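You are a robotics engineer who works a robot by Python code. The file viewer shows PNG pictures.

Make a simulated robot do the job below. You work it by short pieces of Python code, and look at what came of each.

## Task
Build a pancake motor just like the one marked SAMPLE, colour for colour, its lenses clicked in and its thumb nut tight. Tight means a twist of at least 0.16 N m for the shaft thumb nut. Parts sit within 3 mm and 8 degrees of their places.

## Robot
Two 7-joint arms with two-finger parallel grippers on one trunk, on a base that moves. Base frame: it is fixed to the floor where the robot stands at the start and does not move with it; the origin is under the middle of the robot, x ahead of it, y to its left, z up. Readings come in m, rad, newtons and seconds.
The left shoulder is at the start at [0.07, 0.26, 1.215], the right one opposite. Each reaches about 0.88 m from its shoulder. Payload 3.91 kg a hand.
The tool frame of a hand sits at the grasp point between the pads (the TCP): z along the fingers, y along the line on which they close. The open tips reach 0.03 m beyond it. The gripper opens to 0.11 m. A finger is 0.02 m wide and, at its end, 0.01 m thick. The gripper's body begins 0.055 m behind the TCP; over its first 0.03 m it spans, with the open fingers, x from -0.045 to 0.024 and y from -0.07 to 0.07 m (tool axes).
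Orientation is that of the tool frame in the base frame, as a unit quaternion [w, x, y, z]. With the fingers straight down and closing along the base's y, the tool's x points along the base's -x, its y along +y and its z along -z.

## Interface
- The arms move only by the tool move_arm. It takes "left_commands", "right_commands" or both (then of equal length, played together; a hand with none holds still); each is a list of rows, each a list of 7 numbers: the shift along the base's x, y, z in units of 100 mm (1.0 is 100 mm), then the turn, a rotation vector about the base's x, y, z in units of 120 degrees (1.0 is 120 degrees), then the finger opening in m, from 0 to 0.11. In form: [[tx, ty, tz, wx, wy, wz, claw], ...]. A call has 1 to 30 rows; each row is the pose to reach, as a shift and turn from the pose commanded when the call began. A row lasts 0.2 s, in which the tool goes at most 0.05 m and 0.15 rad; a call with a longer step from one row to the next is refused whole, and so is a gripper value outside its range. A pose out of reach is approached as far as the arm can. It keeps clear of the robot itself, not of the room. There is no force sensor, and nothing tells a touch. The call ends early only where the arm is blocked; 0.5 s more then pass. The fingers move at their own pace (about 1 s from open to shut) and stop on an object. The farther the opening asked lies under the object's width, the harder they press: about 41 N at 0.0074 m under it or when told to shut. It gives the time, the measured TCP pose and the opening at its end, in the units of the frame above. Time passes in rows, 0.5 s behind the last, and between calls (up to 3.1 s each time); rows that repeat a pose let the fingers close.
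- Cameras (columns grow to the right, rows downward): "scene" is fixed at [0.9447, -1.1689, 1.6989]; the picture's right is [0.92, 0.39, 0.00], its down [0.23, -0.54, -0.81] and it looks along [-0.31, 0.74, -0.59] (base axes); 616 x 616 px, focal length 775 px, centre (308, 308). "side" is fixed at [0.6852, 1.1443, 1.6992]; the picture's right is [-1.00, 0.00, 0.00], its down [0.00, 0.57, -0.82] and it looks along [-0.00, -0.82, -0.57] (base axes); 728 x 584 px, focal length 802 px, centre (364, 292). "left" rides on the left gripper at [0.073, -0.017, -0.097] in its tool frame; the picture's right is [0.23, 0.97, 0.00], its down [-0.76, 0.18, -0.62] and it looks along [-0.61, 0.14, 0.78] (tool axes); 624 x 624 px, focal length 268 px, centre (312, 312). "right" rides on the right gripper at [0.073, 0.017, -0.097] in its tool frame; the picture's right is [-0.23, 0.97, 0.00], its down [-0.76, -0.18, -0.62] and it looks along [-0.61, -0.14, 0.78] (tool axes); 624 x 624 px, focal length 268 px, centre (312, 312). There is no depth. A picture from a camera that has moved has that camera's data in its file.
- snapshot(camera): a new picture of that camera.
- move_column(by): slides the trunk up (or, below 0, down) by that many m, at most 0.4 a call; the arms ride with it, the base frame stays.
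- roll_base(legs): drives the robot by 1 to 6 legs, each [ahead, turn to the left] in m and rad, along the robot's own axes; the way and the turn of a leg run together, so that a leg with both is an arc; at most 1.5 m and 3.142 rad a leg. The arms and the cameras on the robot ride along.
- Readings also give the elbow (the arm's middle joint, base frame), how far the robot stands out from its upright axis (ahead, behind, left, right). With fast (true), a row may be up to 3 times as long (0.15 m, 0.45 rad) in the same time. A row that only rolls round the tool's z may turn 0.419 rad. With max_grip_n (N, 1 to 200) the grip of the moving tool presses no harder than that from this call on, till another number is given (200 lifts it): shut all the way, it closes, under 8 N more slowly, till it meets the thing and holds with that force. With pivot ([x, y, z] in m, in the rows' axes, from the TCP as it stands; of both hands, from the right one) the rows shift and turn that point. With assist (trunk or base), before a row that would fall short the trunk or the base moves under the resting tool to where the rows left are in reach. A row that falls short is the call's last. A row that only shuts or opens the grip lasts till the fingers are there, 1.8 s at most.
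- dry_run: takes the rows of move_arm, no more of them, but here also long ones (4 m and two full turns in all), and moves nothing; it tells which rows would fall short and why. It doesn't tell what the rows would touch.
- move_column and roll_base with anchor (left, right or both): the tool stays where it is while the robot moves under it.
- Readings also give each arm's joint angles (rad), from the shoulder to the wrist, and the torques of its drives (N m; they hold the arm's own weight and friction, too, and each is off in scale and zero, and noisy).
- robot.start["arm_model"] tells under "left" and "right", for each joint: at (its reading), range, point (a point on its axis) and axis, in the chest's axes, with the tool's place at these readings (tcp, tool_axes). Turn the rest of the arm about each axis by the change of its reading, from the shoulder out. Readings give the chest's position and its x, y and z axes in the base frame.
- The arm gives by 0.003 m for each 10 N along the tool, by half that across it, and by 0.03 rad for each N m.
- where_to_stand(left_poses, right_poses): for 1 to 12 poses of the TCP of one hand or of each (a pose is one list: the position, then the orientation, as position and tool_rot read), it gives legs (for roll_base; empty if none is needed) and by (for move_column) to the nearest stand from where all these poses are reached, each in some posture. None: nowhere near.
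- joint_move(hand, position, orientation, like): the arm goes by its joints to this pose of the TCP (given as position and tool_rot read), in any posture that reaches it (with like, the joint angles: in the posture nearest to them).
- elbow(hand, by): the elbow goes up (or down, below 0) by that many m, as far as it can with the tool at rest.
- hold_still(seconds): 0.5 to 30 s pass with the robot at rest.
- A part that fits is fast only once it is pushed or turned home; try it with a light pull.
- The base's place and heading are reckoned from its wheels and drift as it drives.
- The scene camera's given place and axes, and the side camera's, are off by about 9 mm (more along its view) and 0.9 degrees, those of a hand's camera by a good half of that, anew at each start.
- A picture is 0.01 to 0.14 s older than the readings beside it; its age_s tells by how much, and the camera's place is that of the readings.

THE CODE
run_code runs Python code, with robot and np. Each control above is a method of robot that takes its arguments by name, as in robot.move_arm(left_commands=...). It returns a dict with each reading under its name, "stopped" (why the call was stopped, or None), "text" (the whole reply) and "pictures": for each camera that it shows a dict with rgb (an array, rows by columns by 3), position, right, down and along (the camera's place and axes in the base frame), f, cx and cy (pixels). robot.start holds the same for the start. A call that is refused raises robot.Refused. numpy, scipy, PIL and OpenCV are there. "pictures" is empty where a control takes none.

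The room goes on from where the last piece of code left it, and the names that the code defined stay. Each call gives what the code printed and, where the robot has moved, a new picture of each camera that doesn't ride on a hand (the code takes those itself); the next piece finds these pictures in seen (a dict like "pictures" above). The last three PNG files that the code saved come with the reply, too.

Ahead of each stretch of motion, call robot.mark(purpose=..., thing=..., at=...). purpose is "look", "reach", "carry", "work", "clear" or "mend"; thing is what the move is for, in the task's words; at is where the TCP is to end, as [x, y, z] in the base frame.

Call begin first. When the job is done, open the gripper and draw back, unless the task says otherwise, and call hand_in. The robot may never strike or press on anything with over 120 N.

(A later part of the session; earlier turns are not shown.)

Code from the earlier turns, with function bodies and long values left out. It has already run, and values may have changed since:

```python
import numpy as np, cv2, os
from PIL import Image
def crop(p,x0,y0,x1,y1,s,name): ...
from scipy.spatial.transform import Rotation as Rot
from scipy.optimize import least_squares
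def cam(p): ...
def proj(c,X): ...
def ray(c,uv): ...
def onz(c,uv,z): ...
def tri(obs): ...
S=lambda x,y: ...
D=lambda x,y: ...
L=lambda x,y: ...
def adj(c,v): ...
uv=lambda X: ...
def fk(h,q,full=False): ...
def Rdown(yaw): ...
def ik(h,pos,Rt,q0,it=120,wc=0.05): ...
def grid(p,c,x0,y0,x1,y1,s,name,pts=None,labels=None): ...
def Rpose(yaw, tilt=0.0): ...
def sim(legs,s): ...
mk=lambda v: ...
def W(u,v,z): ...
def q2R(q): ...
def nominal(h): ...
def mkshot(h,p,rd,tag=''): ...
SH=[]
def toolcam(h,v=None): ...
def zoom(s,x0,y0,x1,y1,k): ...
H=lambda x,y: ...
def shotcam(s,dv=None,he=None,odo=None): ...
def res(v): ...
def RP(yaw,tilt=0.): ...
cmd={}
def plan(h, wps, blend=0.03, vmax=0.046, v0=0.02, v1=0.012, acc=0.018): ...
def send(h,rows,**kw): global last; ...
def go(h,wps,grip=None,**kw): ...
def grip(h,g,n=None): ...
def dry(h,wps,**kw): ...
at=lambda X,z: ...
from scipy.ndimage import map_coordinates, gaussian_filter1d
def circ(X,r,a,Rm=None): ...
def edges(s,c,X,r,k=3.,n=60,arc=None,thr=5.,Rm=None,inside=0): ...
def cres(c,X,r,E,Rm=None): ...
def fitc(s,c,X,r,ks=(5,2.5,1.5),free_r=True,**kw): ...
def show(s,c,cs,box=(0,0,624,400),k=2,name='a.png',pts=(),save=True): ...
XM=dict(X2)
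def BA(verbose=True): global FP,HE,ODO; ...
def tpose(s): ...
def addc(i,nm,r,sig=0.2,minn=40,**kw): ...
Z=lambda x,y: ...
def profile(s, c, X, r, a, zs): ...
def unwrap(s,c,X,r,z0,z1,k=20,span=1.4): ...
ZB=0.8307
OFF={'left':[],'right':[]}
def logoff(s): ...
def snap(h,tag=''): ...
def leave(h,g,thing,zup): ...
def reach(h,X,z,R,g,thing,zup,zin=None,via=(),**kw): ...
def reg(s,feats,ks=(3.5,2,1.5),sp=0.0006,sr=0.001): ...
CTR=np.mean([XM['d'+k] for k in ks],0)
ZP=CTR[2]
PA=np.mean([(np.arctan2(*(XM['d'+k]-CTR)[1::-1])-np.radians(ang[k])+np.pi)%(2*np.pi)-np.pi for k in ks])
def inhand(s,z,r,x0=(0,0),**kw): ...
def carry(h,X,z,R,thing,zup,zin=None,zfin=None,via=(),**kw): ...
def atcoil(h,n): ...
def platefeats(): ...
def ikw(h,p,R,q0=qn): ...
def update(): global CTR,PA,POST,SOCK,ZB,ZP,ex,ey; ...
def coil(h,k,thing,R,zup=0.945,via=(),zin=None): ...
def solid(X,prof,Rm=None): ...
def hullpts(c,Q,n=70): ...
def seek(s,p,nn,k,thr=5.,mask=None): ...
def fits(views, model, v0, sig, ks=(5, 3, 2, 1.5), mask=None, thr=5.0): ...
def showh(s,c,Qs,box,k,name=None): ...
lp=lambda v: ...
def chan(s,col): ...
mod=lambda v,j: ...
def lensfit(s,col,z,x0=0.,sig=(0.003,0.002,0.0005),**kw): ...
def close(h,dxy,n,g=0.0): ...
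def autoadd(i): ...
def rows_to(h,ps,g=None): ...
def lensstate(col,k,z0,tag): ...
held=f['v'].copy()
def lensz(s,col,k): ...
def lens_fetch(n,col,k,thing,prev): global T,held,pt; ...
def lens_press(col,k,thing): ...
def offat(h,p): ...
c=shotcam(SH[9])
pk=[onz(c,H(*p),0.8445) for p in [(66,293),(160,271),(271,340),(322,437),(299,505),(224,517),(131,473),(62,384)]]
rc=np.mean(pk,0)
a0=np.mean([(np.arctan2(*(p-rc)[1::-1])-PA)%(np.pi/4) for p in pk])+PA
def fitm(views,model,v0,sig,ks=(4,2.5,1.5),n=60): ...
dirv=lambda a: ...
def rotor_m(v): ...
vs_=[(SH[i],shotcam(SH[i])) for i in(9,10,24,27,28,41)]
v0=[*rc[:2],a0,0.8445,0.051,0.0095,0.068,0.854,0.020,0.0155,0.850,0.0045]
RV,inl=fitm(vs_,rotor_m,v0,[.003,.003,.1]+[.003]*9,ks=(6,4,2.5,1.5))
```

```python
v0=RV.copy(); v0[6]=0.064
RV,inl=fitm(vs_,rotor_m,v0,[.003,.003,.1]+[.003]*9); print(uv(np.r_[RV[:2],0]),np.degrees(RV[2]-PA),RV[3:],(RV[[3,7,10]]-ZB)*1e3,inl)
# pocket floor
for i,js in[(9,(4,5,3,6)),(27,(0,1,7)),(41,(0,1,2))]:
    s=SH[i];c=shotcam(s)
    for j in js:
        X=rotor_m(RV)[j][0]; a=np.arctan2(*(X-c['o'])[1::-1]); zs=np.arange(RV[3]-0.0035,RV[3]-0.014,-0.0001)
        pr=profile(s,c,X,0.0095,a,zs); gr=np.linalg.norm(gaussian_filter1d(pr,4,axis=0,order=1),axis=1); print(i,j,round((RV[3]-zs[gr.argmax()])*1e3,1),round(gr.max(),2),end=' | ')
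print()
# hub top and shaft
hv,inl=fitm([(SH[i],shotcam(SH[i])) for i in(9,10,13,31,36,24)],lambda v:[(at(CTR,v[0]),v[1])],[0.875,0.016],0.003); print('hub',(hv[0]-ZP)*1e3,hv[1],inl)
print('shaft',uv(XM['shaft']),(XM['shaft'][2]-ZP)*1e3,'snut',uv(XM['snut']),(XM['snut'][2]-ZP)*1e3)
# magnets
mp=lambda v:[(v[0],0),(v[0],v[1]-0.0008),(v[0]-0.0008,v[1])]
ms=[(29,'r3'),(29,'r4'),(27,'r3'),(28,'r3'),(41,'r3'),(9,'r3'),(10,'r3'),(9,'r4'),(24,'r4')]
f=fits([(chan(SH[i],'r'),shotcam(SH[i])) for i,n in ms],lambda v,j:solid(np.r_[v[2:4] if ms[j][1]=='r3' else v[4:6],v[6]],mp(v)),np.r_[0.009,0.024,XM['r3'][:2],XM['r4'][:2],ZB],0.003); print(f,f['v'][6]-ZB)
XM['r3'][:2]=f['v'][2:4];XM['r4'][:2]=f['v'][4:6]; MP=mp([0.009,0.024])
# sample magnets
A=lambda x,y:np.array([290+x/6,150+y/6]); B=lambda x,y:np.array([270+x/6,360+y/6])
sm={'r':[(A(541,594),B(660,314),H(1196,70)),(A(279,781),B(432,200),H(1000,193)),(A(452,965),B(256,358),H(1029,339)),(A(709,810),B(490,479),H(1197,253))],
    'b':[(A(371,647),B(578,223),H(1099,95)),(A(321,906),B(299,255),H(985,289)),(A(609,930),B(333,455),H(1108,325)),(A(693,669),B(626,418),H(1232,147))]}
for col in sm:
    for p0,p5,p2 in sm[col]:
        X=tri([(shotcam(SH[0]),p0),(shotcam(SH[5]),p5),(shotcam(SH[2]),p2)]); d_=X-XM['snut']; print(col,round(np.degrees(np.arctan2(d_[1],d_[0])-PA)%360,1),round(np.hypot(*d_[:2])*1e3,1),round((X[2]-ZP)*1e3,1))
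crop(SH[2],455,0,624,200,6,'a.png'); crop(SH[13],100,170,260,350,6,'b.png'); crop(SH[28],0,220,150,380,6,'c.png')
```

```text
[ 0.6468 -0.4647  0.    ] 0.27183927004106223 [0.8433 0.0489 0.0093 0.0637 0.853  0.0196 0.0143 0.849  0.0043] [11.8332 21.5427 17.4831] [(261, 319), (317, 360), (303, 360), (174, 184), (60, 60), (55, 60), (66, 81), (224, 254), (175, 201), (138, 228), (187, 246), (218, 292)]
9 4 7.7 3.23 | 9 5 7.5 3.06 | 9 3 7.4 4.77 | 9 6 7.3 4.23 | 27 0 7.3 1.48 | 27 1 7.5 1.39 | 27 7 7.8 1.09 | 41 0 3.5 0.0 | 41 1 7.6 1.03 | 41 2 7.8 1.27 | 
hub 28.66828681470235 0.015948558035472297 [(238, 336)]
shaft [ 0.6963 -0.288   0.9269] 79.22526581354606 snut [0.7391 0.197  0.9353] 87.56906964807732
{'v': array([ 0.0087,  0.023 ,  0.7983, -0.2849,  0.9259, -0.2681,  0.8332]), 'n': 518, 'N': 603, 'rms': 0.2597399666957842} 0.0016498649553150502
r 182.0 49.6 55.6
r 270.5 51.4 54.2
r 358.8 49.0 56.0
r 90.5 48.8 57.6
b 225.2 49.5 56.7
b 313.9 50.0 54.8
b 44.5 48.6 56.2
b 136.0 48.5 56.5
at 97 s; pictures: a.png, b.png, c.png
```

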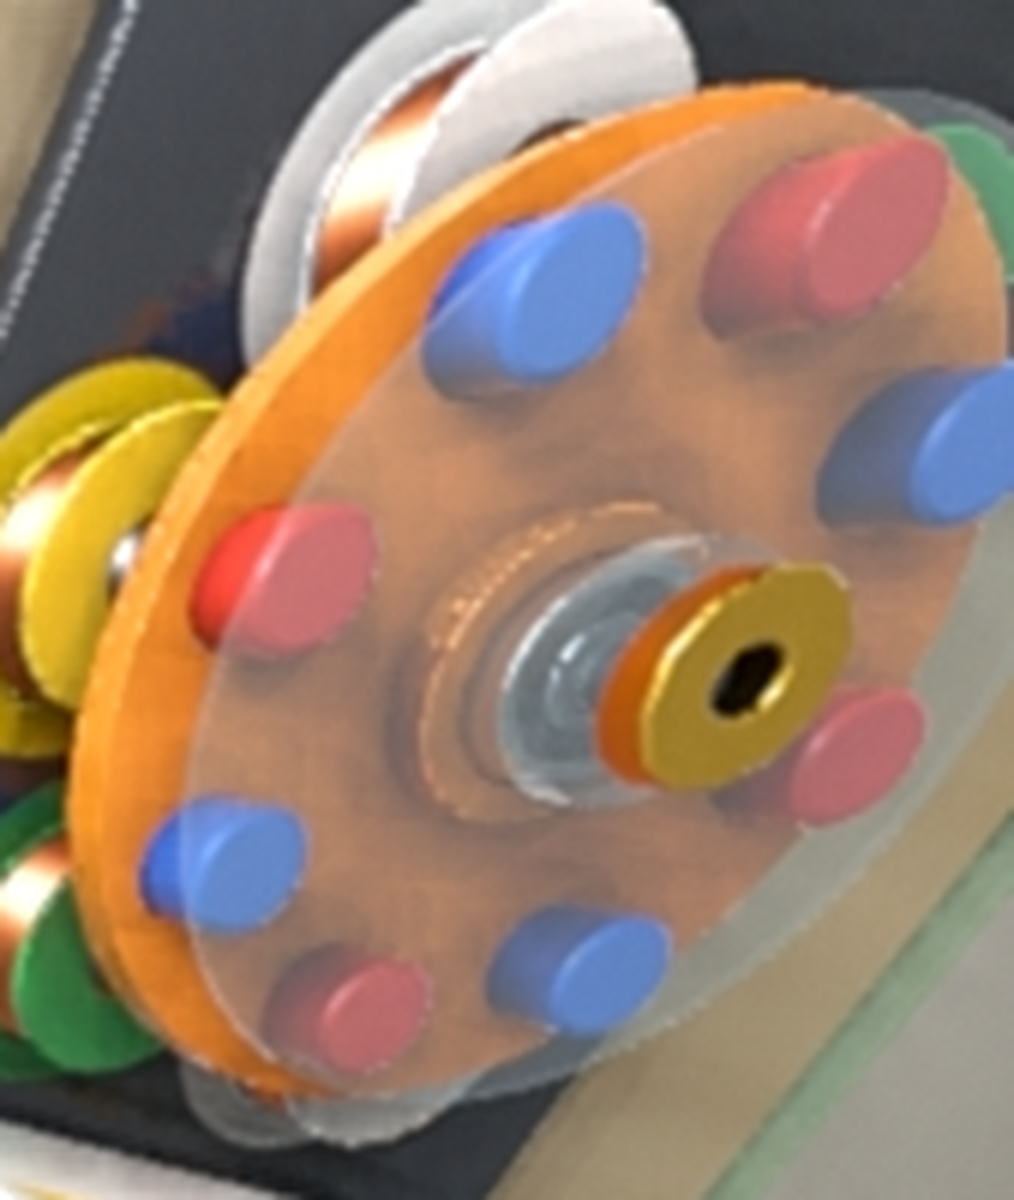

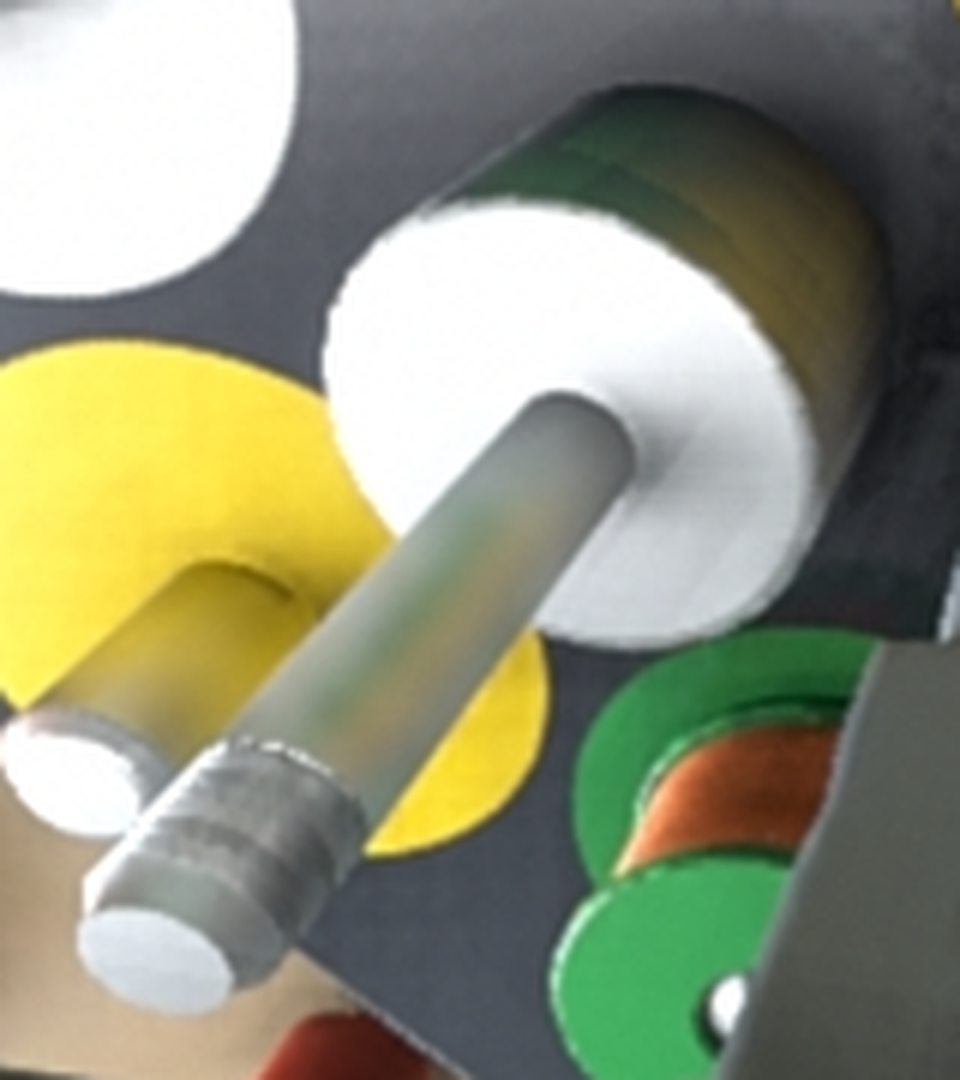

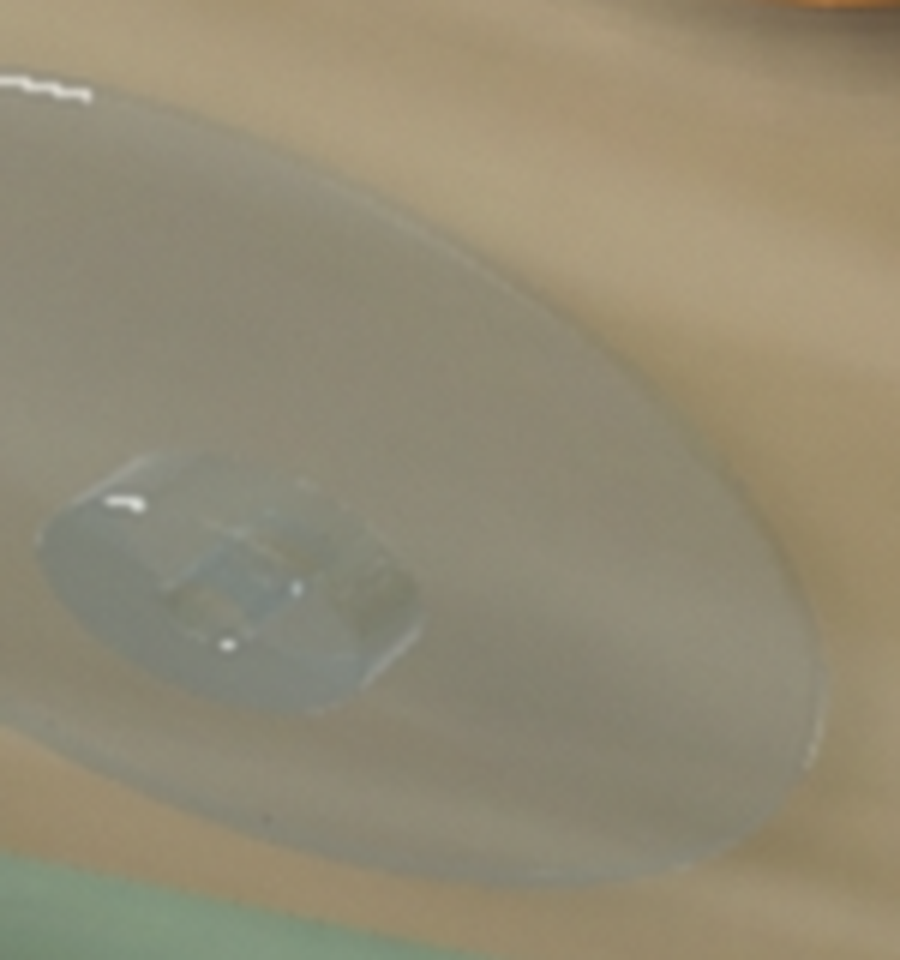

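```python
HT=RV[3]-ZB
RB=[(np.array([0,0,HT])+RV[4]*dirv(j*np.pi/4),RV[5]) for j in range(8)]+[(np.array([0,0,HT]),RV[6]),(np.array([0,0,RV[7]-ZB]),RV[9]),(np.array([0,0,RV[10]-ZB]),RV[11])]
def body(B,X,Rm): return [(X+Rm@c_,r,dict(Rm=Rm)) for c_,r in B]
def fitb(s,c,B,X,Rm,sp=(0.003,0.003,0.001),sr=(0.01,0.01,0.05),ks=(5,3,2,1.5)):
    mk=lambda v:(X+v[:3],Rot.from_rotvec(v[3:]).as_matrix()@Rm)
    v,inl=fitm([(s,c)],lambda v:body(B,*mk(v)),np.zeros(6),np.r_[sp,sr],ks=ks); X2_,R2=mk(v); print('body d',np.round(v[:3]*1e3,2),'rot deg',np.round(np.degrees(v[3:]),2),inl)
    return X2_,R2,sum(a for a,b in inl)
Rz=lambda a:Rot.from_euler('z',a).as_matrix()
XR=np.r_[RV[:2],ZB]; RR=Rz(RV[2])
leave('right',0.03,'white lens',0.93)
T=at(XR,ZB+0.0435+0.02)-offat('right',XR)
robot.mark(purpose='reach',thing='rotor',at=at(XR,ZB+0.0435).tolist())
go('right',[(at(cmd['right']['p'],0.94),None,None),(at(T,0.935),RP(45),0.052),(T,None,None)],blend=0.03)
s=snap('right','pre rotor'); c=shotcam(s); X_,R_,n=fitb(s,c,RB,XR,RR,sr=(0.002,0.002,0.02)); show(s,c,[(a,b) for a,b,_ in body(RB,X_,R_)])
print(uv(X_-tpose(s)[0])*1e3)
```

```text
right 1 rows t 97.6 uv [ 0.5879 -0.3377  0.8908] err mm [ 1.1 -0.5 -0.7] mrad [ 3.  7. -1.] gap 0.0305 q [ 1.68  0.25 -2.    2.36 -1.2  -0.2   2.24] cz 1.2149
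right 8 rows t 99.7 uv [ 0.6467 -0.4645  0.8953] err mm [ 1.3 -1.2 -0.5] mrad [3. 3. 3.] gap 0.0528 q [ 1.75  0.68 -2.08  2.26 -1.17 -0.13  2.3 ] cz 1.2134
body d [-0.9   0.33  0.86] rot deg [0.19 0.02 0.03] [(48, 58), (60, 60), (25, 30), (60, 60), (59, 60), (58, 60), (57, 60), (46, 56), (41, 53), (41, 59), (55, 60)]
[ -1.5731   1.0268 -62.3012]
at 100 s; pictures: scene, side, a.png
```

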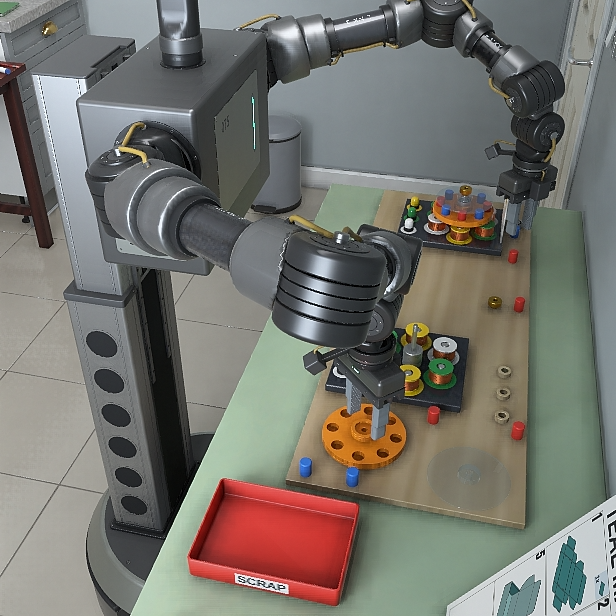

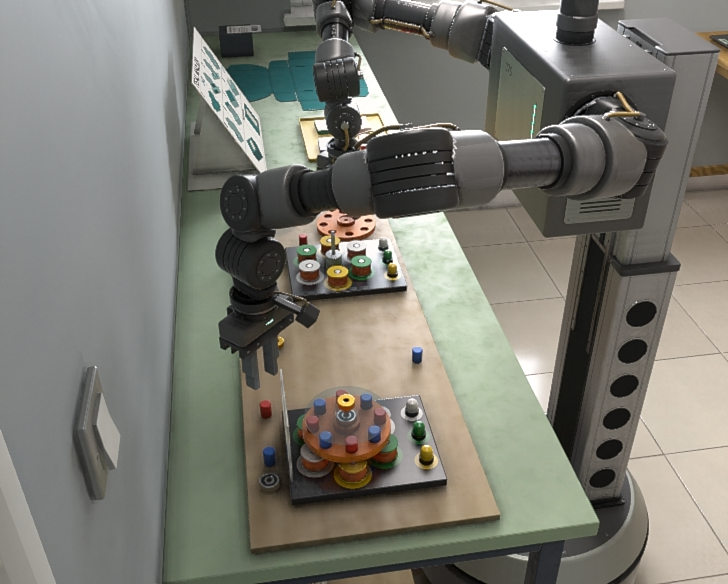

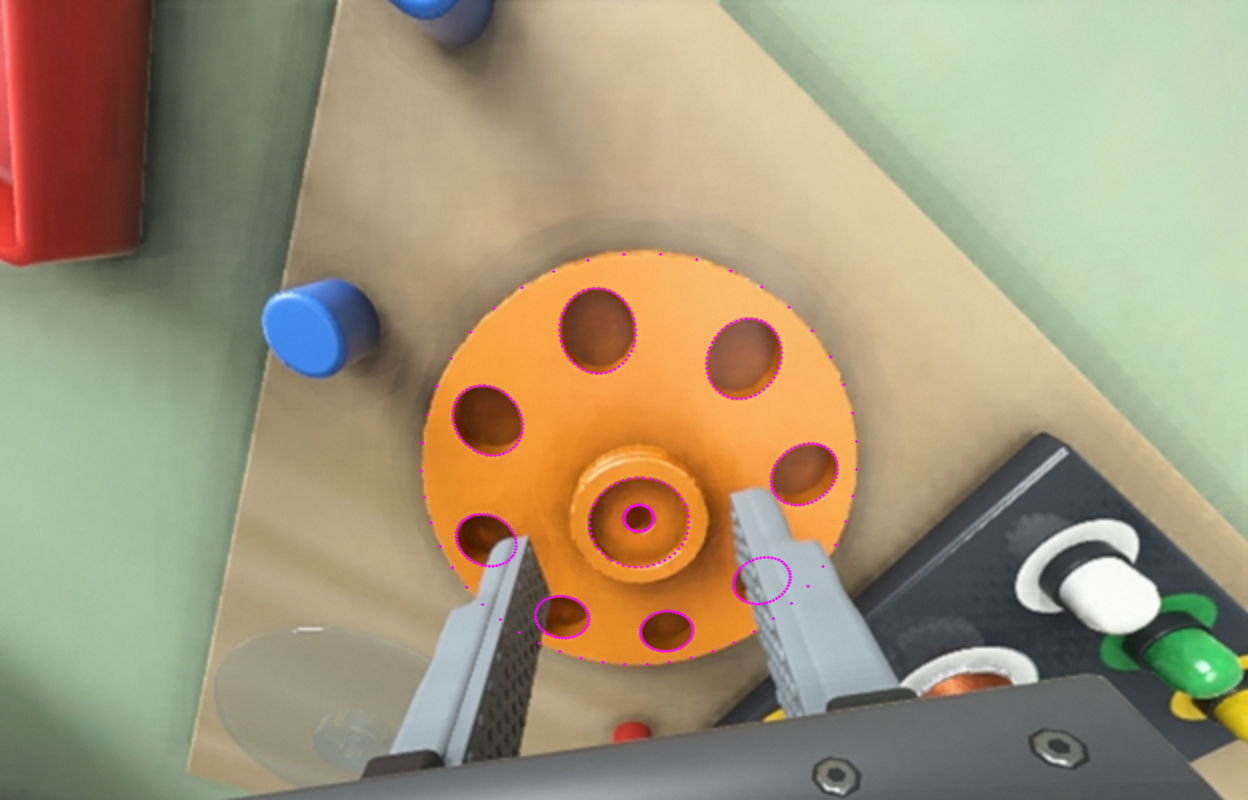

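```python
sR=s; sR['dv']=np.r_[XR-X_,0,0,0]; logoff(sR)
f=fits([(chan(sR,'b'),shotcam(sR))],lambda v,j:solid(np.r_[v,ZB],MP),XM['b4'][:2],0.003); print(uv(np.r_[f['v'],0]),f); XM['b4'][:2]=f['v']
f=fits([(chan(SH[i],'b'),shotcam(SH[i])) for i in(sR['i'],3)],lambda v,j:solid(np.r_[v,ZB],MP),XM['b3'][:2],0.003); print(uv(np.r_[f['v'],0]),f); XM['b3'][:2]=f['v']
T=cmd['right']['p']+at(XR,ZB+0.0435)-tpose(sR)[0]
go('right',[(T,None,None)],v0=0.01,v1=0.008)
grip('right',0.0,35)
s=snap('right','hold rotor'); tc=toolcam('right'); pt,Rt=tpose(s)
Xh,Rh,n=fitb(s,tc,RB,np.array([0,0,0.0435]),Rt.T@RR); print(Xh*1e3)
ZS=ZP+0.0795
carry('right',CTR,ZS+0.0045+0.0435,RP(45),'rotor',0.995,zfin=ZP+0.029+0.0435,blend=[0.06,0.02])
s=snap('right','hover rotor'); reg(s,platefeats()); logoff(s)
Xh,Rh,n=fitb(s,tc,RB,Xh,Rh); print(Xh*1e3); pt,Rt=tpose(s); Xw=pt+Rt@Xh; Rw=Rt@Rh
print('delta',uv(at(CTR,ZS)-Xw)*1e3,'axis',uv(Rw[:,2]),'turn',np.degrees(np.arctan2(Rw[1,0],Rw[0,0])-PA))
c=shotcam(s); show(s,c,[(a,b,Rw) for a,b,_ in body(RB,Xw,Rw)]+[(a,b) for a,b,_ in platefeats()]);
```

```text
[ 0.6466 -0.5561  0.    ] {'v': array([ 0.7236, -0.4512]), 'n': 41, 'N': 64, 'rms': 0.272665377872786}
[ 0.578  -0.5532  0.    ] {'v': array([ 0.6554, -0.4588]), 'n': 56, 'N': 70, 'rms': 0.3537802046471149}
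right 3 rows t 100.5 uv [ 0.6452 -0.4635  0.8765] err mm [-0.4 -1.4  0.2] mrad [3. 3. 3.] gap 0.0528 q [ 1.71  0.67 -2.09  2.24 -1.15 -0.18  2.29] cz 1.2135
right 1 rows t 101.5 uv [ 0.6452 -0.4635  0.8765] err mm [-0.  -1.2  0.2] mrad [ 5.  4. -5.] gap 0.0385 q [ 1.7   0.67 -2.09  2.24 -1.15 -0.18  2.3 ] cz 1.2135
body d [-0.92 -0.02  1.  ] rot deg [-0.26 -0.25  0.01] [(35, 49), (60, 60), (0, 1), (60, 60), (58, 60), (58, 60), (59, 60), (55, 60), (43, 54), (47, 57), (57, 60)]
[-0.9174 -0.0157 44.499 ]
right 9 rows t 103.7 uv [ 0.6959 -0.2877  0.9756] err mm [-0.2  1.  -0.5] mrad [ 3.  5. -5.] gap 0.0385 q [ 1.87  0.2  -1.91  1.98 -1.2   0.17  2.55] cz 1.2156
reg [ 0.15 -1.29 -0.35] [-0.7 -0.3 -2. ] inl [(31, 42), (48, 50), (33, 40), (8, 15), (21, 58), (4, 15), (69, 73), (80, 80), (37, 37)]
body d [ 0.03  0.01 -0.04] rot deg [ 0.03  0.07 -0.  ] [(35, 47), (60, 60), (0, 2), (59, 60), (59, 60), (60, 60), (60, 60), (55, 60), (35, 55), (47, 59), (56, 60)]
[-0.8875 -0.0072 44.4565]
delta [-0.4273 -1.4008 -2.0957] axis [ 0.0009 -0.0036  1.    ] turn 0.1281760942557981
at 104 s; pictures: scene, side, a.png
```

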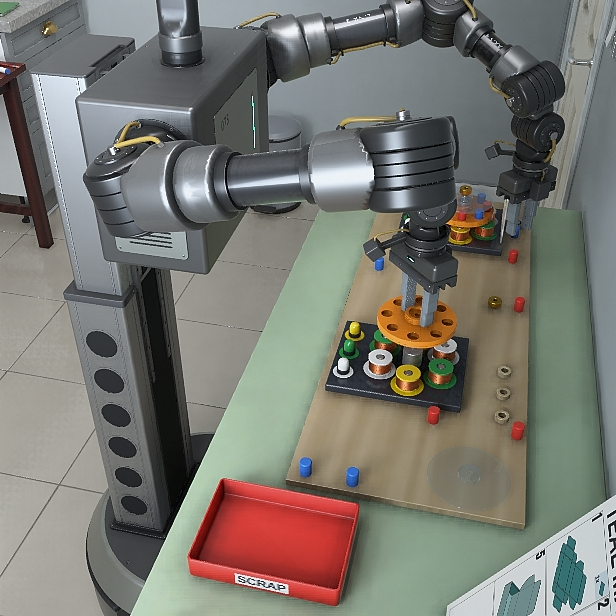

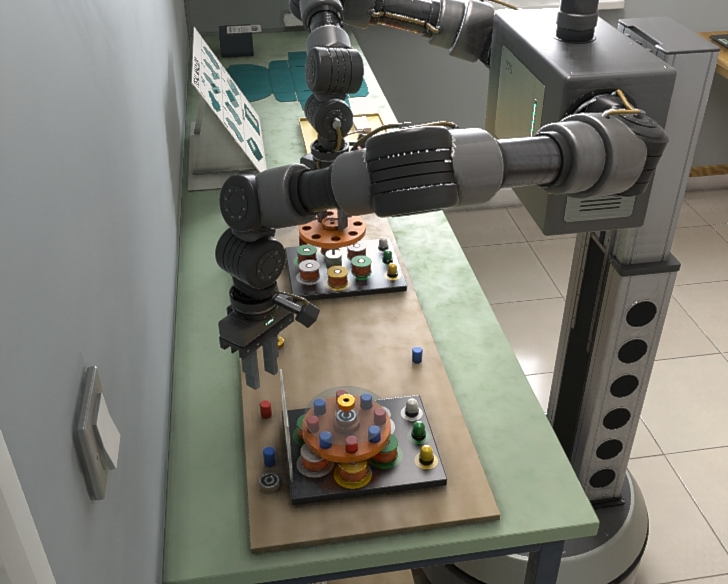

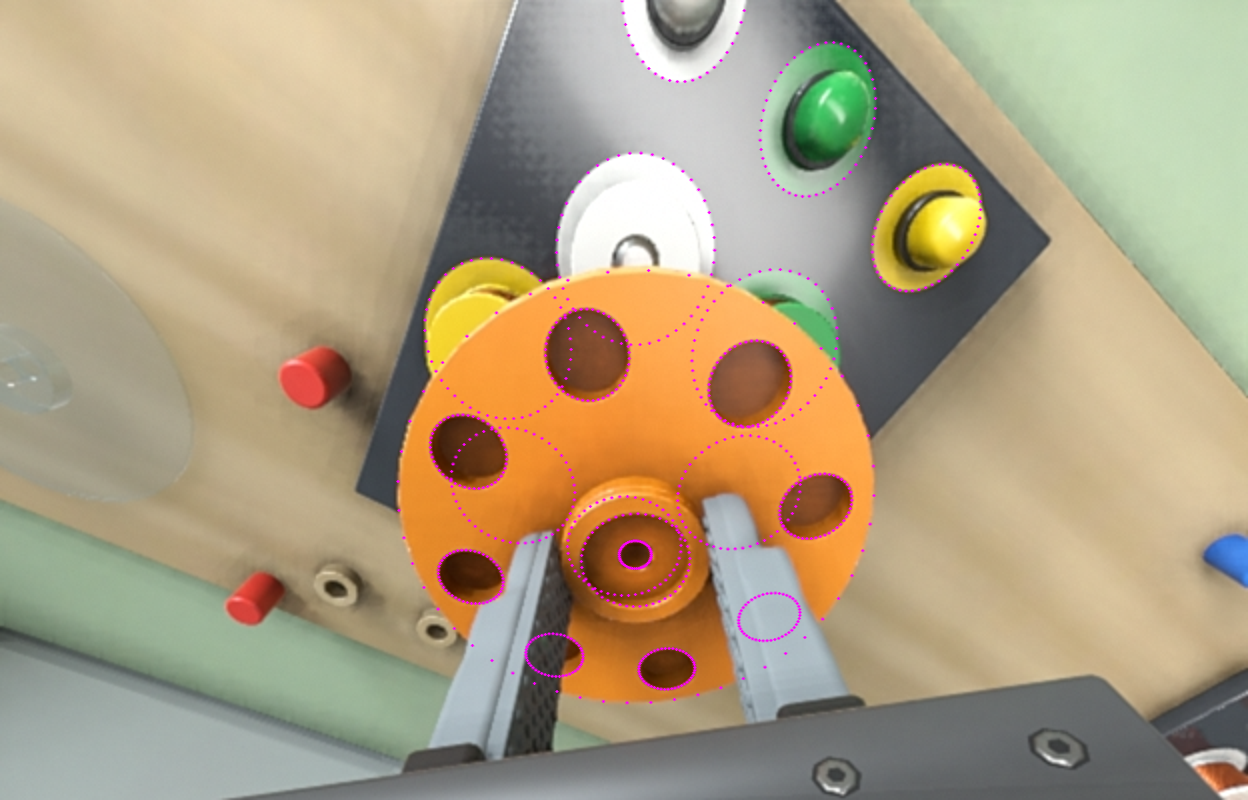

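```python
T=cmd['right']['p']+at(CTR,ZS)-Xw; e0=pt-cmd['right']['p']
send('right',rows_to('right',[T+[0,0,z] for z in(0.0015,-0.001,-0.004,-0.007)]))
s=snap('right','enter rotor'); reg(s,platefeats()); Xh,Rh,n=fitb(s,tc,RB,Xh,Rh); pt,Rt=tpose(s); Xw=pt+Rt@Xh; Rw=Rt@Rh
print('rel',uv(Xw-at(CTR,ZS))*1e3,'dev',uv(pt-cmd['right']['p']-e0)*1e3,s['tq'])
if Xw[2]-ZS<-0.005:
    T=cmd['right']['p']+at(CTR,ZP+0.0285)-Xw; T[:2]=(T[:2]+cmd['right']['p'][:2])/2
    go('right',[(T,None,None)],vmax=0.014,v0=0.008,v1=0.005,acc=0.005)
    s=snap('right','seat rotor'); reg(s,platefeats()); Xh,Rh,n=fitb(s,tc,RB,Xh,Rh); pt,Rt=tpose(s); Xw=pt+Rt@Xh; Rw=Rt@Rh
    print('rel',uv(Xw-CTR)*1e3,'dev',uv(pt-cmd['right']['p']-e0)*1e3,s['tq'],'axis',uv(Rw[:,2]),'turn',np.degrees(np.arctan2(Rw[1,0],Rw[0,0])-PA))
crop(s,0,0,624,400,2,'a.png')
```

```text
right 4 rows t 105.0 uv [ 0.6955 -0.2891  0.9665] err mm [ 0.5  0.9 -0.8] mrad [ 7.  4. -3.] gap 0.0385 q [ 1.86  0.21 -1.92  1.98 -1.2   0.15  2.55] cz 1.2156
reg [-0.39 -0.71  0.24] [-0.8  0.2 -2.4] inl [(26, 31), (45, 47), (31, 41), (8, 20), (18, 58), (6, 22), (68, 72), (80, 80), (37, 37)]
body d [ 0.   -0.01  0.02] rot deg [0.02 0.01 0.01] [(37, 49), (60, 60), (0, 1), (59, 60), (60, 60), (60, 60), (60, 60), (55, 59), (40, 54), (50, 58), (56, 60)]
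rel [-0.1493 -0.681  -5.4299] dev [-0.2115 -0.7261  1.5839] [20.37  1.07  7.02 -0.22  0.06 -0.02 -0.07]
right 5 rows t 106.3 uv [ 0.6956 -0.2888  0.921 ] err mm [-0.6  0.   0.5] mrad [ 3.  5. -5.] gap 0.0385 q [ 1.78  0.19 -1.97  1.95 -1.16  0.06  2.53] cz 1.2138
reg [0.42 0.06 0.07] [-0.1 -0.  -1.7] inl [(27, 34), (43, 45), (28, 39), (13, 28), (14, 41), (8, 22), (70, 74), (61, 68), (23, 23)]
body d [-0.03  0.03 -0.07] rot deg [-0.04 -0.09 -0.02] [(35, 47), (60, 60), (0, 1), (60, 60), (59, 60), (60, 60), (59, 60), (55, 60), (41, 54), (38, 58), (21, 42)]
rel [ 0.0906 -0.0077 29.2964] dev [-0.0109 -0.3351  2.3074] [19.98 -0.15  6.64 -0.38  0.   -0.12  0.17] axis [-0.0003 -0.0039  1.    ] turn 0.14971600380007266
at 106 s; pictures: scene, side, a.png
```

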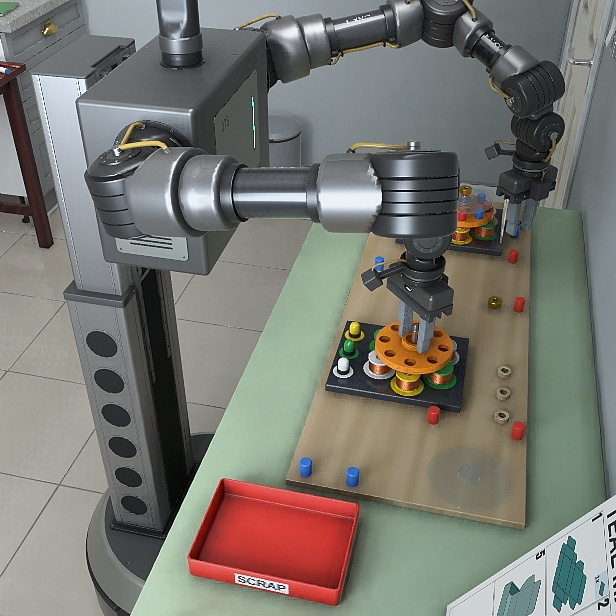

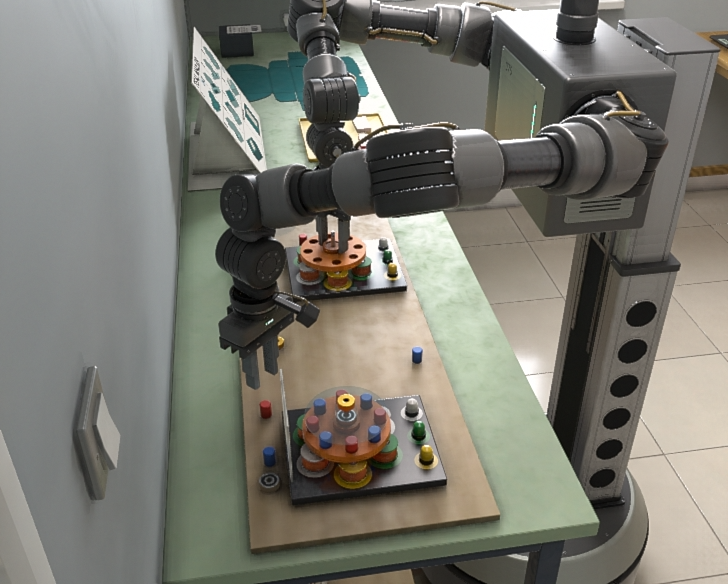

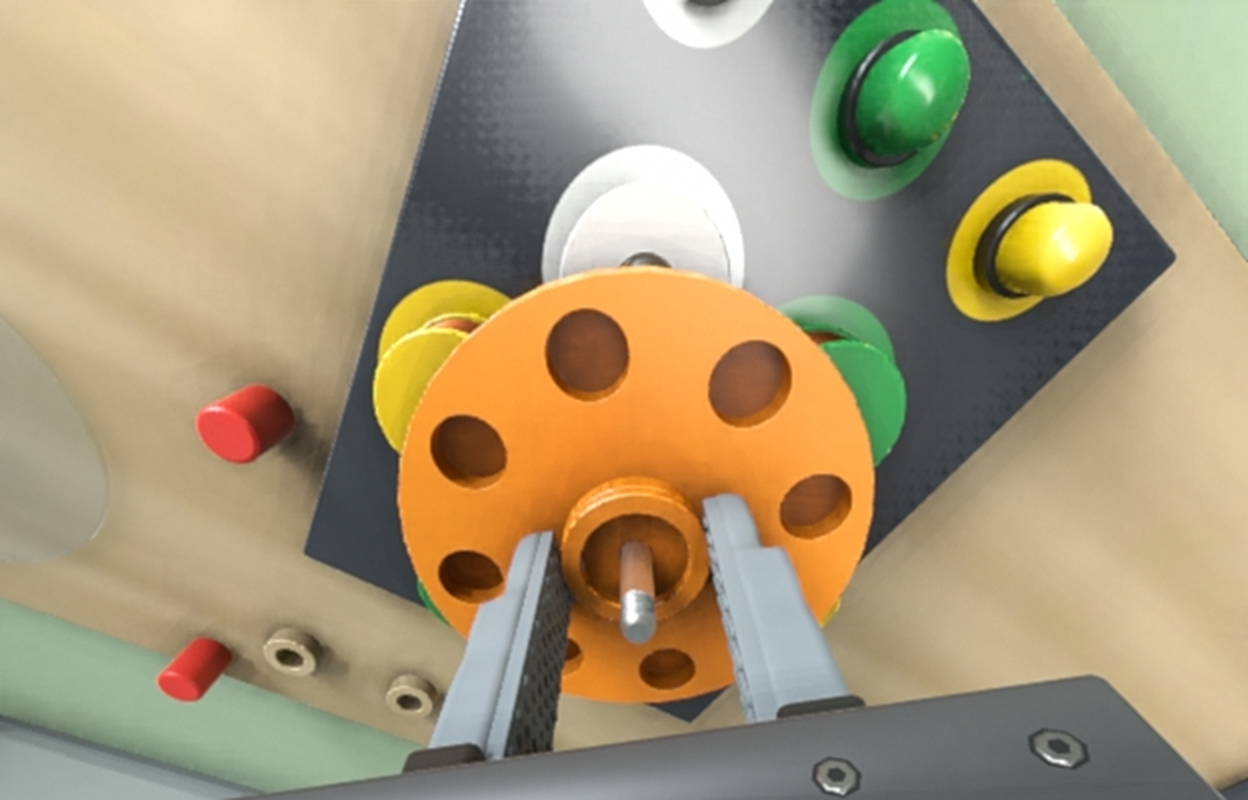

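```python
ROT=dict(X=at(CTR,ZP+0.029),R=Rz(PA)); filled={}
Rf=np.diag([1.,-1,-1])
def magfit(s,col,z,x0=0.,sig=(0.003,0.002,0.0003),Rm=Rf,y0=0.):
    tc=toolcam(s['h']); f=fits([(chan(s,col),tc)],lambda v,j:solid(v,MP,Rm),[x0,y0,z],sig); print('magnet in hand',np.round(f['v']*1e3,2),f['n'],f['N'],round(f['rms'],2))
    f['im']=showh(s,tc,[solid(f['v'],MP,Rm)],(260,210,380,340),5); return f
def rotorfit(s):
    c=shotcam(s); B=[RB[j] for j in range(8) if j not in filled]+[RB[8]]
    X,R,n=fitb(s,c,B,ROT['X'],ROT['R'],sp=(0.001,0.001,0.0005),sr=(0.005,0.005,0.1),ks=(6,4,2,1.5)); ROT['R']=Rz(np.arctan2(R[1,0],R[0,0]))
    print('rotor turn',round(np.degrees(np.arctan2(R[1,0],R[0,0])-PA),2),'rel',np.round(uv(X-CTR)*1e3,2),'axis',uv(R[:,2])); return X,R,n
pocket=lambda j,X=None,R=None:(ROT['X'] if X is None else X)+(ROT['R'] if R is None else R)@RB[j][0]
NAME={'r':'red magnet','b':'blue magnet'}
ZG=0.041   # TCP over the magnet's foot
def mag_grab(h,n):
    global held
    col=n[0]; s=snap(h,'down '+n); m=reg(s,platefeats()) if np.linalg.norm((XM[n]-CTR)[:2])<0.15 else 0
    logoff(s); zt=tpose(s)[0][2]-ZB
    f=magfit(s,col,zt,sig=(0.003,0.003,0.0003)); ims=[f['im']]
    if f['n']<30 or np.abs(f['v'][:2]).max()>0.0045: Image.fromarray(ims[0]).save('b.png'); raise RuntimeError('check')
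    close(h,f['v'][:2]*[1 if abs(f['v'][0])>0.002 else 0,1 if abs(f['v'][1])>0.0012 else 0],18)
    s=snap(h,'hold '+n); zt=(zt*(3 if m>100 else 1)+s['p'][2]-ZB)/(4 if m>100 else 2); f=magfit(s,col,zt,sig=(0.003,0.001,0.0002)); ims.append(f['im']); held=f['v'].copy(); return ims
def mag_hover(h,n,j,R,zup,ims=(),Rm=Rf,**kw):
    global held,T,pt,e0
    col=n[0]; pk=pocket(j); o=-R@held
    carry(h,pk+o,pk[2]+0.0055+o[2],R,NAME[col],zup,zfin=pk[2]-0.008+o[2],**kw)
    s=snap(h,'hover '+n); reg(s,platefeats()); logoff(s); f=magfit(s,col,held[2],x0=held[0],sig=(0.003,0.001,0.0001),Rm=Rm); held=(held+f['v'])/2 if np.linalg.norm(held-f['v'])<0.0008 else f['v']
    X,Rr,m=rotorfit(s); pt,Rt=tpose(s); dlt=pocket(j,X,Rr)-(pt+Rt@held); T=cmd[h]['p']+dlt; e0=pt-cmd[h]['p']; print('delta',uv(dlt)*1e3,s['tq'])
    Image.fromarray(np.hstack(list(ims)+[f['im']])).save('b.png'); show(s,shotcam(s),[(a,b,Rr) for a,b,_ in body(RB[:9],X,Rr)])
    if m<80 or f['n']<30 or np.linalg.norm(dlt[:2])>0.005: raise RuntimeError('check')
def mag_seat(h,n,j,Rm=Rf):
    z0=cmd[h]['p'][2]-T[2]
    send(h,rows_to(h,[T+[0,0,z] for z in(min(0.003,z0*0.6),0.0005,-0.0025,-0.006,-0.0085)]))
    s=snap(h,'seat '+n); filled[j]=n; reg(s,platefeats()); f=magfit(s,n[0],held[2],x0=held[0],sig=(0.003,0.001,0.0001),Rm=Rm); X,Rr,m=rotorfit(s); pt,Rt=tpose(s)
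    rel=pt+Rt@f['v']-pocket(j,X,Rr); print('magnet foot vs pocket mouth',uv(rel)*1e3,'dev',uv(pt-cmd[h]['p']-e0)*1e3,s['tq'])
    show(s,shotcam(s),[(a,b,Rr) for a,b,_ in body(RB[:9],X,Rr)],name='c.png')
    if rel[2]>-0.0062 or np.linalg.norm(rel[:2])>0.0016: raise RuntimeError('not seated?')
leave('right',0.052,'rotor',0.97)
robot.mark(purpose='reach',thing='red magnet',at=at(XM['r3'],ZB+ZG).tolist())
Tg=at(XM['r3'],ZB+ZG)-offat('right',0)
go('right',[(at(cmd['right']['p'],0.98),None,None),(at((Tg+cmd['right']['p'])/2,0.98),None,None),(at(Tg,0.96),RP(45),0.03),(Tg,None,None)],blend=0.025)
ims=mag_grab('right','r3')
mag_hover('right','r3',6,RP(45),0.96,ims,blend=[0.035,0.02])
```

```text
right 1 rows t 107.1 uv [ 0.6956 -0.2888  0.921 ] err mm [ 0.7 -0.1 -0.9] mrad [ 1.  4. -5.] gap 0.0525 q [ 1.78  0.18 -1.98  1.95 -1.16  0.06  2.52] cz 1.2137
right 8 rows t 109.1 uv [ 0.7455 -0.4028  0.873 ] err mm [0.6 0.6 5.5] mrad [ 7.  4. -3.] gap 0.0303 q [ 1.71  0.44 -2.08  1.83 -1.1   0.01  2.15] cz 1.2155
reg [-0.48 -0.02 -0.79] [-0.2  0.2 -0.6] inl [(32, 35), (61, 70), (20, 27), (2, 7), (3, 14)]
magnet in hand [ 0.48 -0.83 46.28] 40 63 0.24
right 1 rows t 110.5 uv [ 0.7455 -0.4028  0.873 ] err mm [-0.4  1.9  2.2] mrad [-1. -4.  2.] gap 0.0169 q [ 1.7   0.44 -2.08  1.84 -1.1  -0.    2.16] cz 1.2151
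magnet in hand [-0.52 -0.24 45.39] 44 54 0.25
right 6 rows t 112.1 uv [ 0.6953 -0.3369  0.9396] err mm [-1.1  0.8  1.1] mrad [-1. -3. -0.] gap 0.0169 q [ 1.82  0.32 -1.97  2.05 -1.18  0.06  2.49] cz 1.2164
reg [-0.39 -0.81 -0.66] [-1.  -0.1 -1.7] inl [(22, 24), (46, 50), (42, 46), (17, 40), (16, 27), (14, 29), (68, 73), (66, 71), (80, 80)]
magnet in hand [-0.47 -0.21 45.38] 35 49 0.31
body d [0.1  0.02 0.31] rot deg [ 0.16 -0.04  0.16] [(39, 40), (25, 30), (60, 60), (60, 60), (60, 60), (60, 60), (35, 57), (35, 51), (30, 50)]
rotor turn 0.16 rel [ 0.1   0.   29.31] axis [-0.0012 -0.0027  1.    ]
delta [ 1.4507  0.1059 -5.9327] [20.81 -0.04  7.01  0.76  0.12 -0.01  0.05]
at 112 s; pictures: scene, side, b.png, a.png
```

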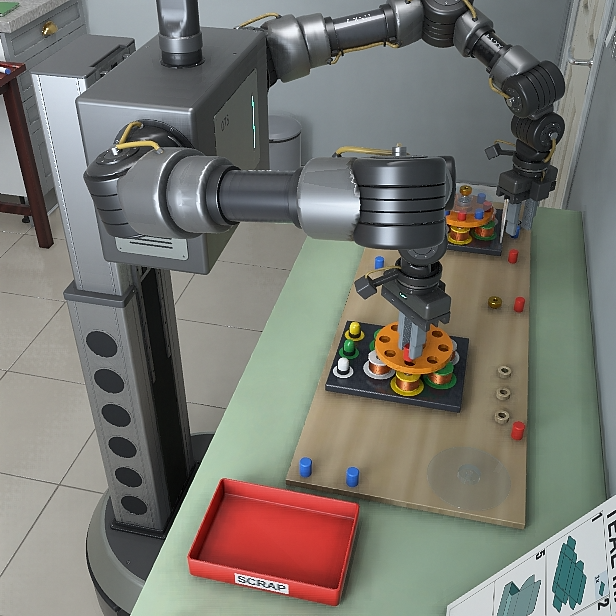

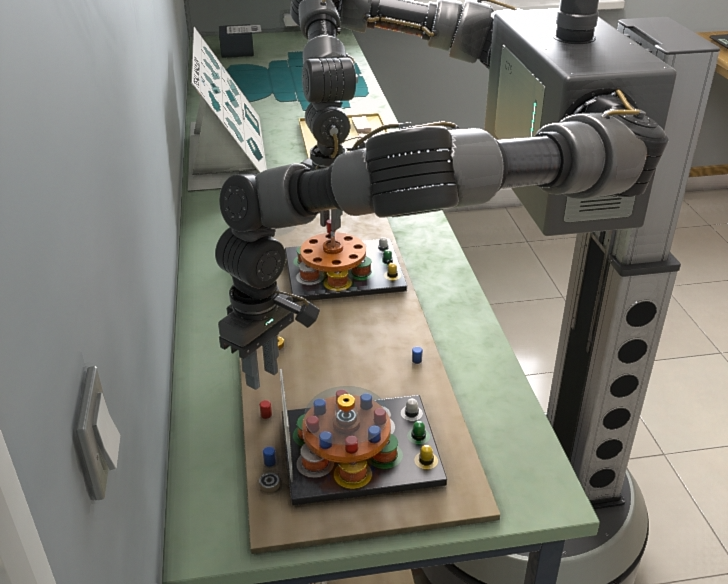

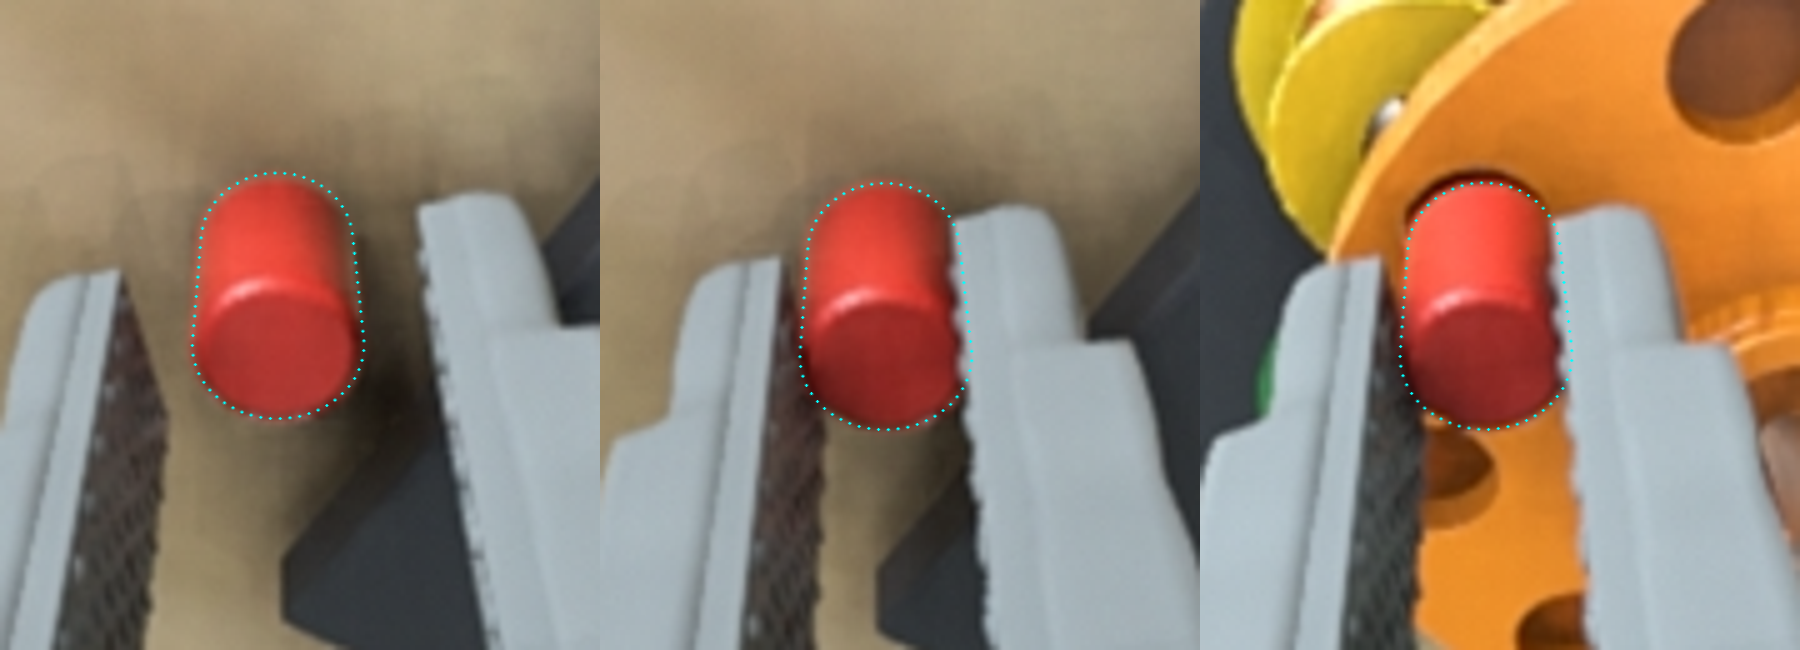

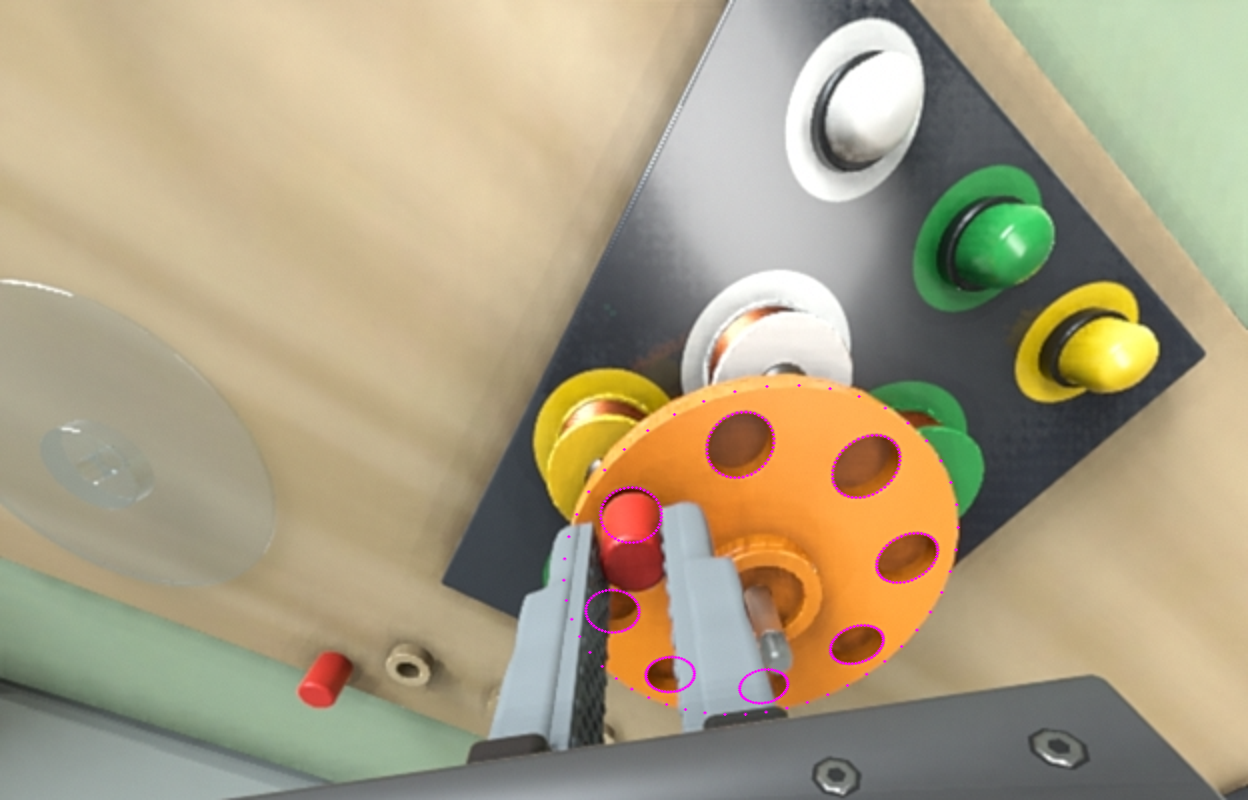

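```python
sh=SH[-2]; print(sh['tag'],SH[-3]['tq'],sh['tq']); reg(sh,platefeats()); zt=tpose(sh)[0][2]-ZB; print(zt)
f=magfit(sh,'r',zt,sig=(0.003,0.001,0.0001)); s=SH[-1]; f2=magfit(s,'r',zt,sig=(0.003,0.001,0.0001)); held=(f['v']+f2['v'])/2
for s_ in(sh,s): magfit(s_,'r',zt,sig=(0.003,0.001,0.003))
X,Rr,m=rotorfit(s); pt,Rt=tpose(s); dlt=pocket(6,X,Rr)-(pt+Rt@held); T=cmd['right']['p']+dlt; print(uv(dlt)*1e3)
mag_seat('right','r3',6)
```

```text
hold r3 [17.13 -0.83  5.07  0.18  0.31 -0.1  -0.01] [19.88 -1.5   5.67  0.68  0.2   0.29  0.03]
reg [-0.12  0.13  0.37] [ 0.2  0.7 -1.1] inl [(30, 35), (64, 71), (23, 35), (3, 9), (2, 12)]
0.0435544851259414
magnet in hand [ 0.27 -0.01 43.6 ] 31 54 0.25
magnet in hand [ 0.46  0.08 43.56] 34 48 0.27
magnet in hand [-1.27 -0.46 46.82] 48 57 0.21
magnet in hand [-2.87 -1.11 50.75] 44 61 0.25
body d [0.1  0.02 0.31] rot deg [ 0.16 -0.04  0.  ] [(39, 40), (25, 30), (60, 60), (60, 60), (60, 60), (60, 60), (35, 57), (35, 51), (30, 50)]
rotor turn 0.16 rel [ 0.1   0.   29.31] axis [-0.0012 -0.0027  1.    ]
[ 2.2435  0.5291 -7.7335]
right 5 rows t 113.4 uv [ 0.6975 -0.3364  0.9234] err mm [ 1.4  1.3 -0.5] mrad [-2. -1. -0.] gap 0.0169 q [ 1.78  0.31 -1.99  2.02 -1.17  0.03  2.46] cz 1.2164
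reg [-0.69 -0.46  0.02] [-0.5 -0.  -1.4] inl [(21, 24), (47, 50), (41, 52), (15, 34), (14, 35), (8, 23), (74, 75), (64, 72), (53, 57)]
magnet in hand [-0.88 -0.35 43.58] 15 22 0.27
body d [-0.03 -0.04  0.89] rot deg [1.73 0.27 0.84] [(37, 45), (12, 18), (60, 60), (60, 60), (60, 60), (60, 60), (42, 53), (19, 39)]
rotor turn 1.0 rel [-0.04 -0.04 29.89] axis [ 0.0004 -0.0305  0.9995]
magnet foot vs pocket mouth [ 2.1153  1.5958 -8.265 ] dev [ 1.571   0.702  -0.5416] [20.57 -0.45  6.23  0.56  0.13 -0.02 -0.03]
Traceback (most recent call last):
  File "code54", line 6, in <module>
    mag_seat('right','r3',6)
    ~~~~~~~~^^^^^^^^^^^^^^^^
  File "code53", line 36, in mag_seat
    if rel[2]>-0.0062 or np.linalg.norm(rel[:2])>0.0016: raise RuntimeError('not seated?')
                                                         ^^^^^^^^^^^^^^^^^^^^^^^^^^^^^^^^^
RuntimeError: not seated?
at 114 s; pictures: scene, side, c.png
```

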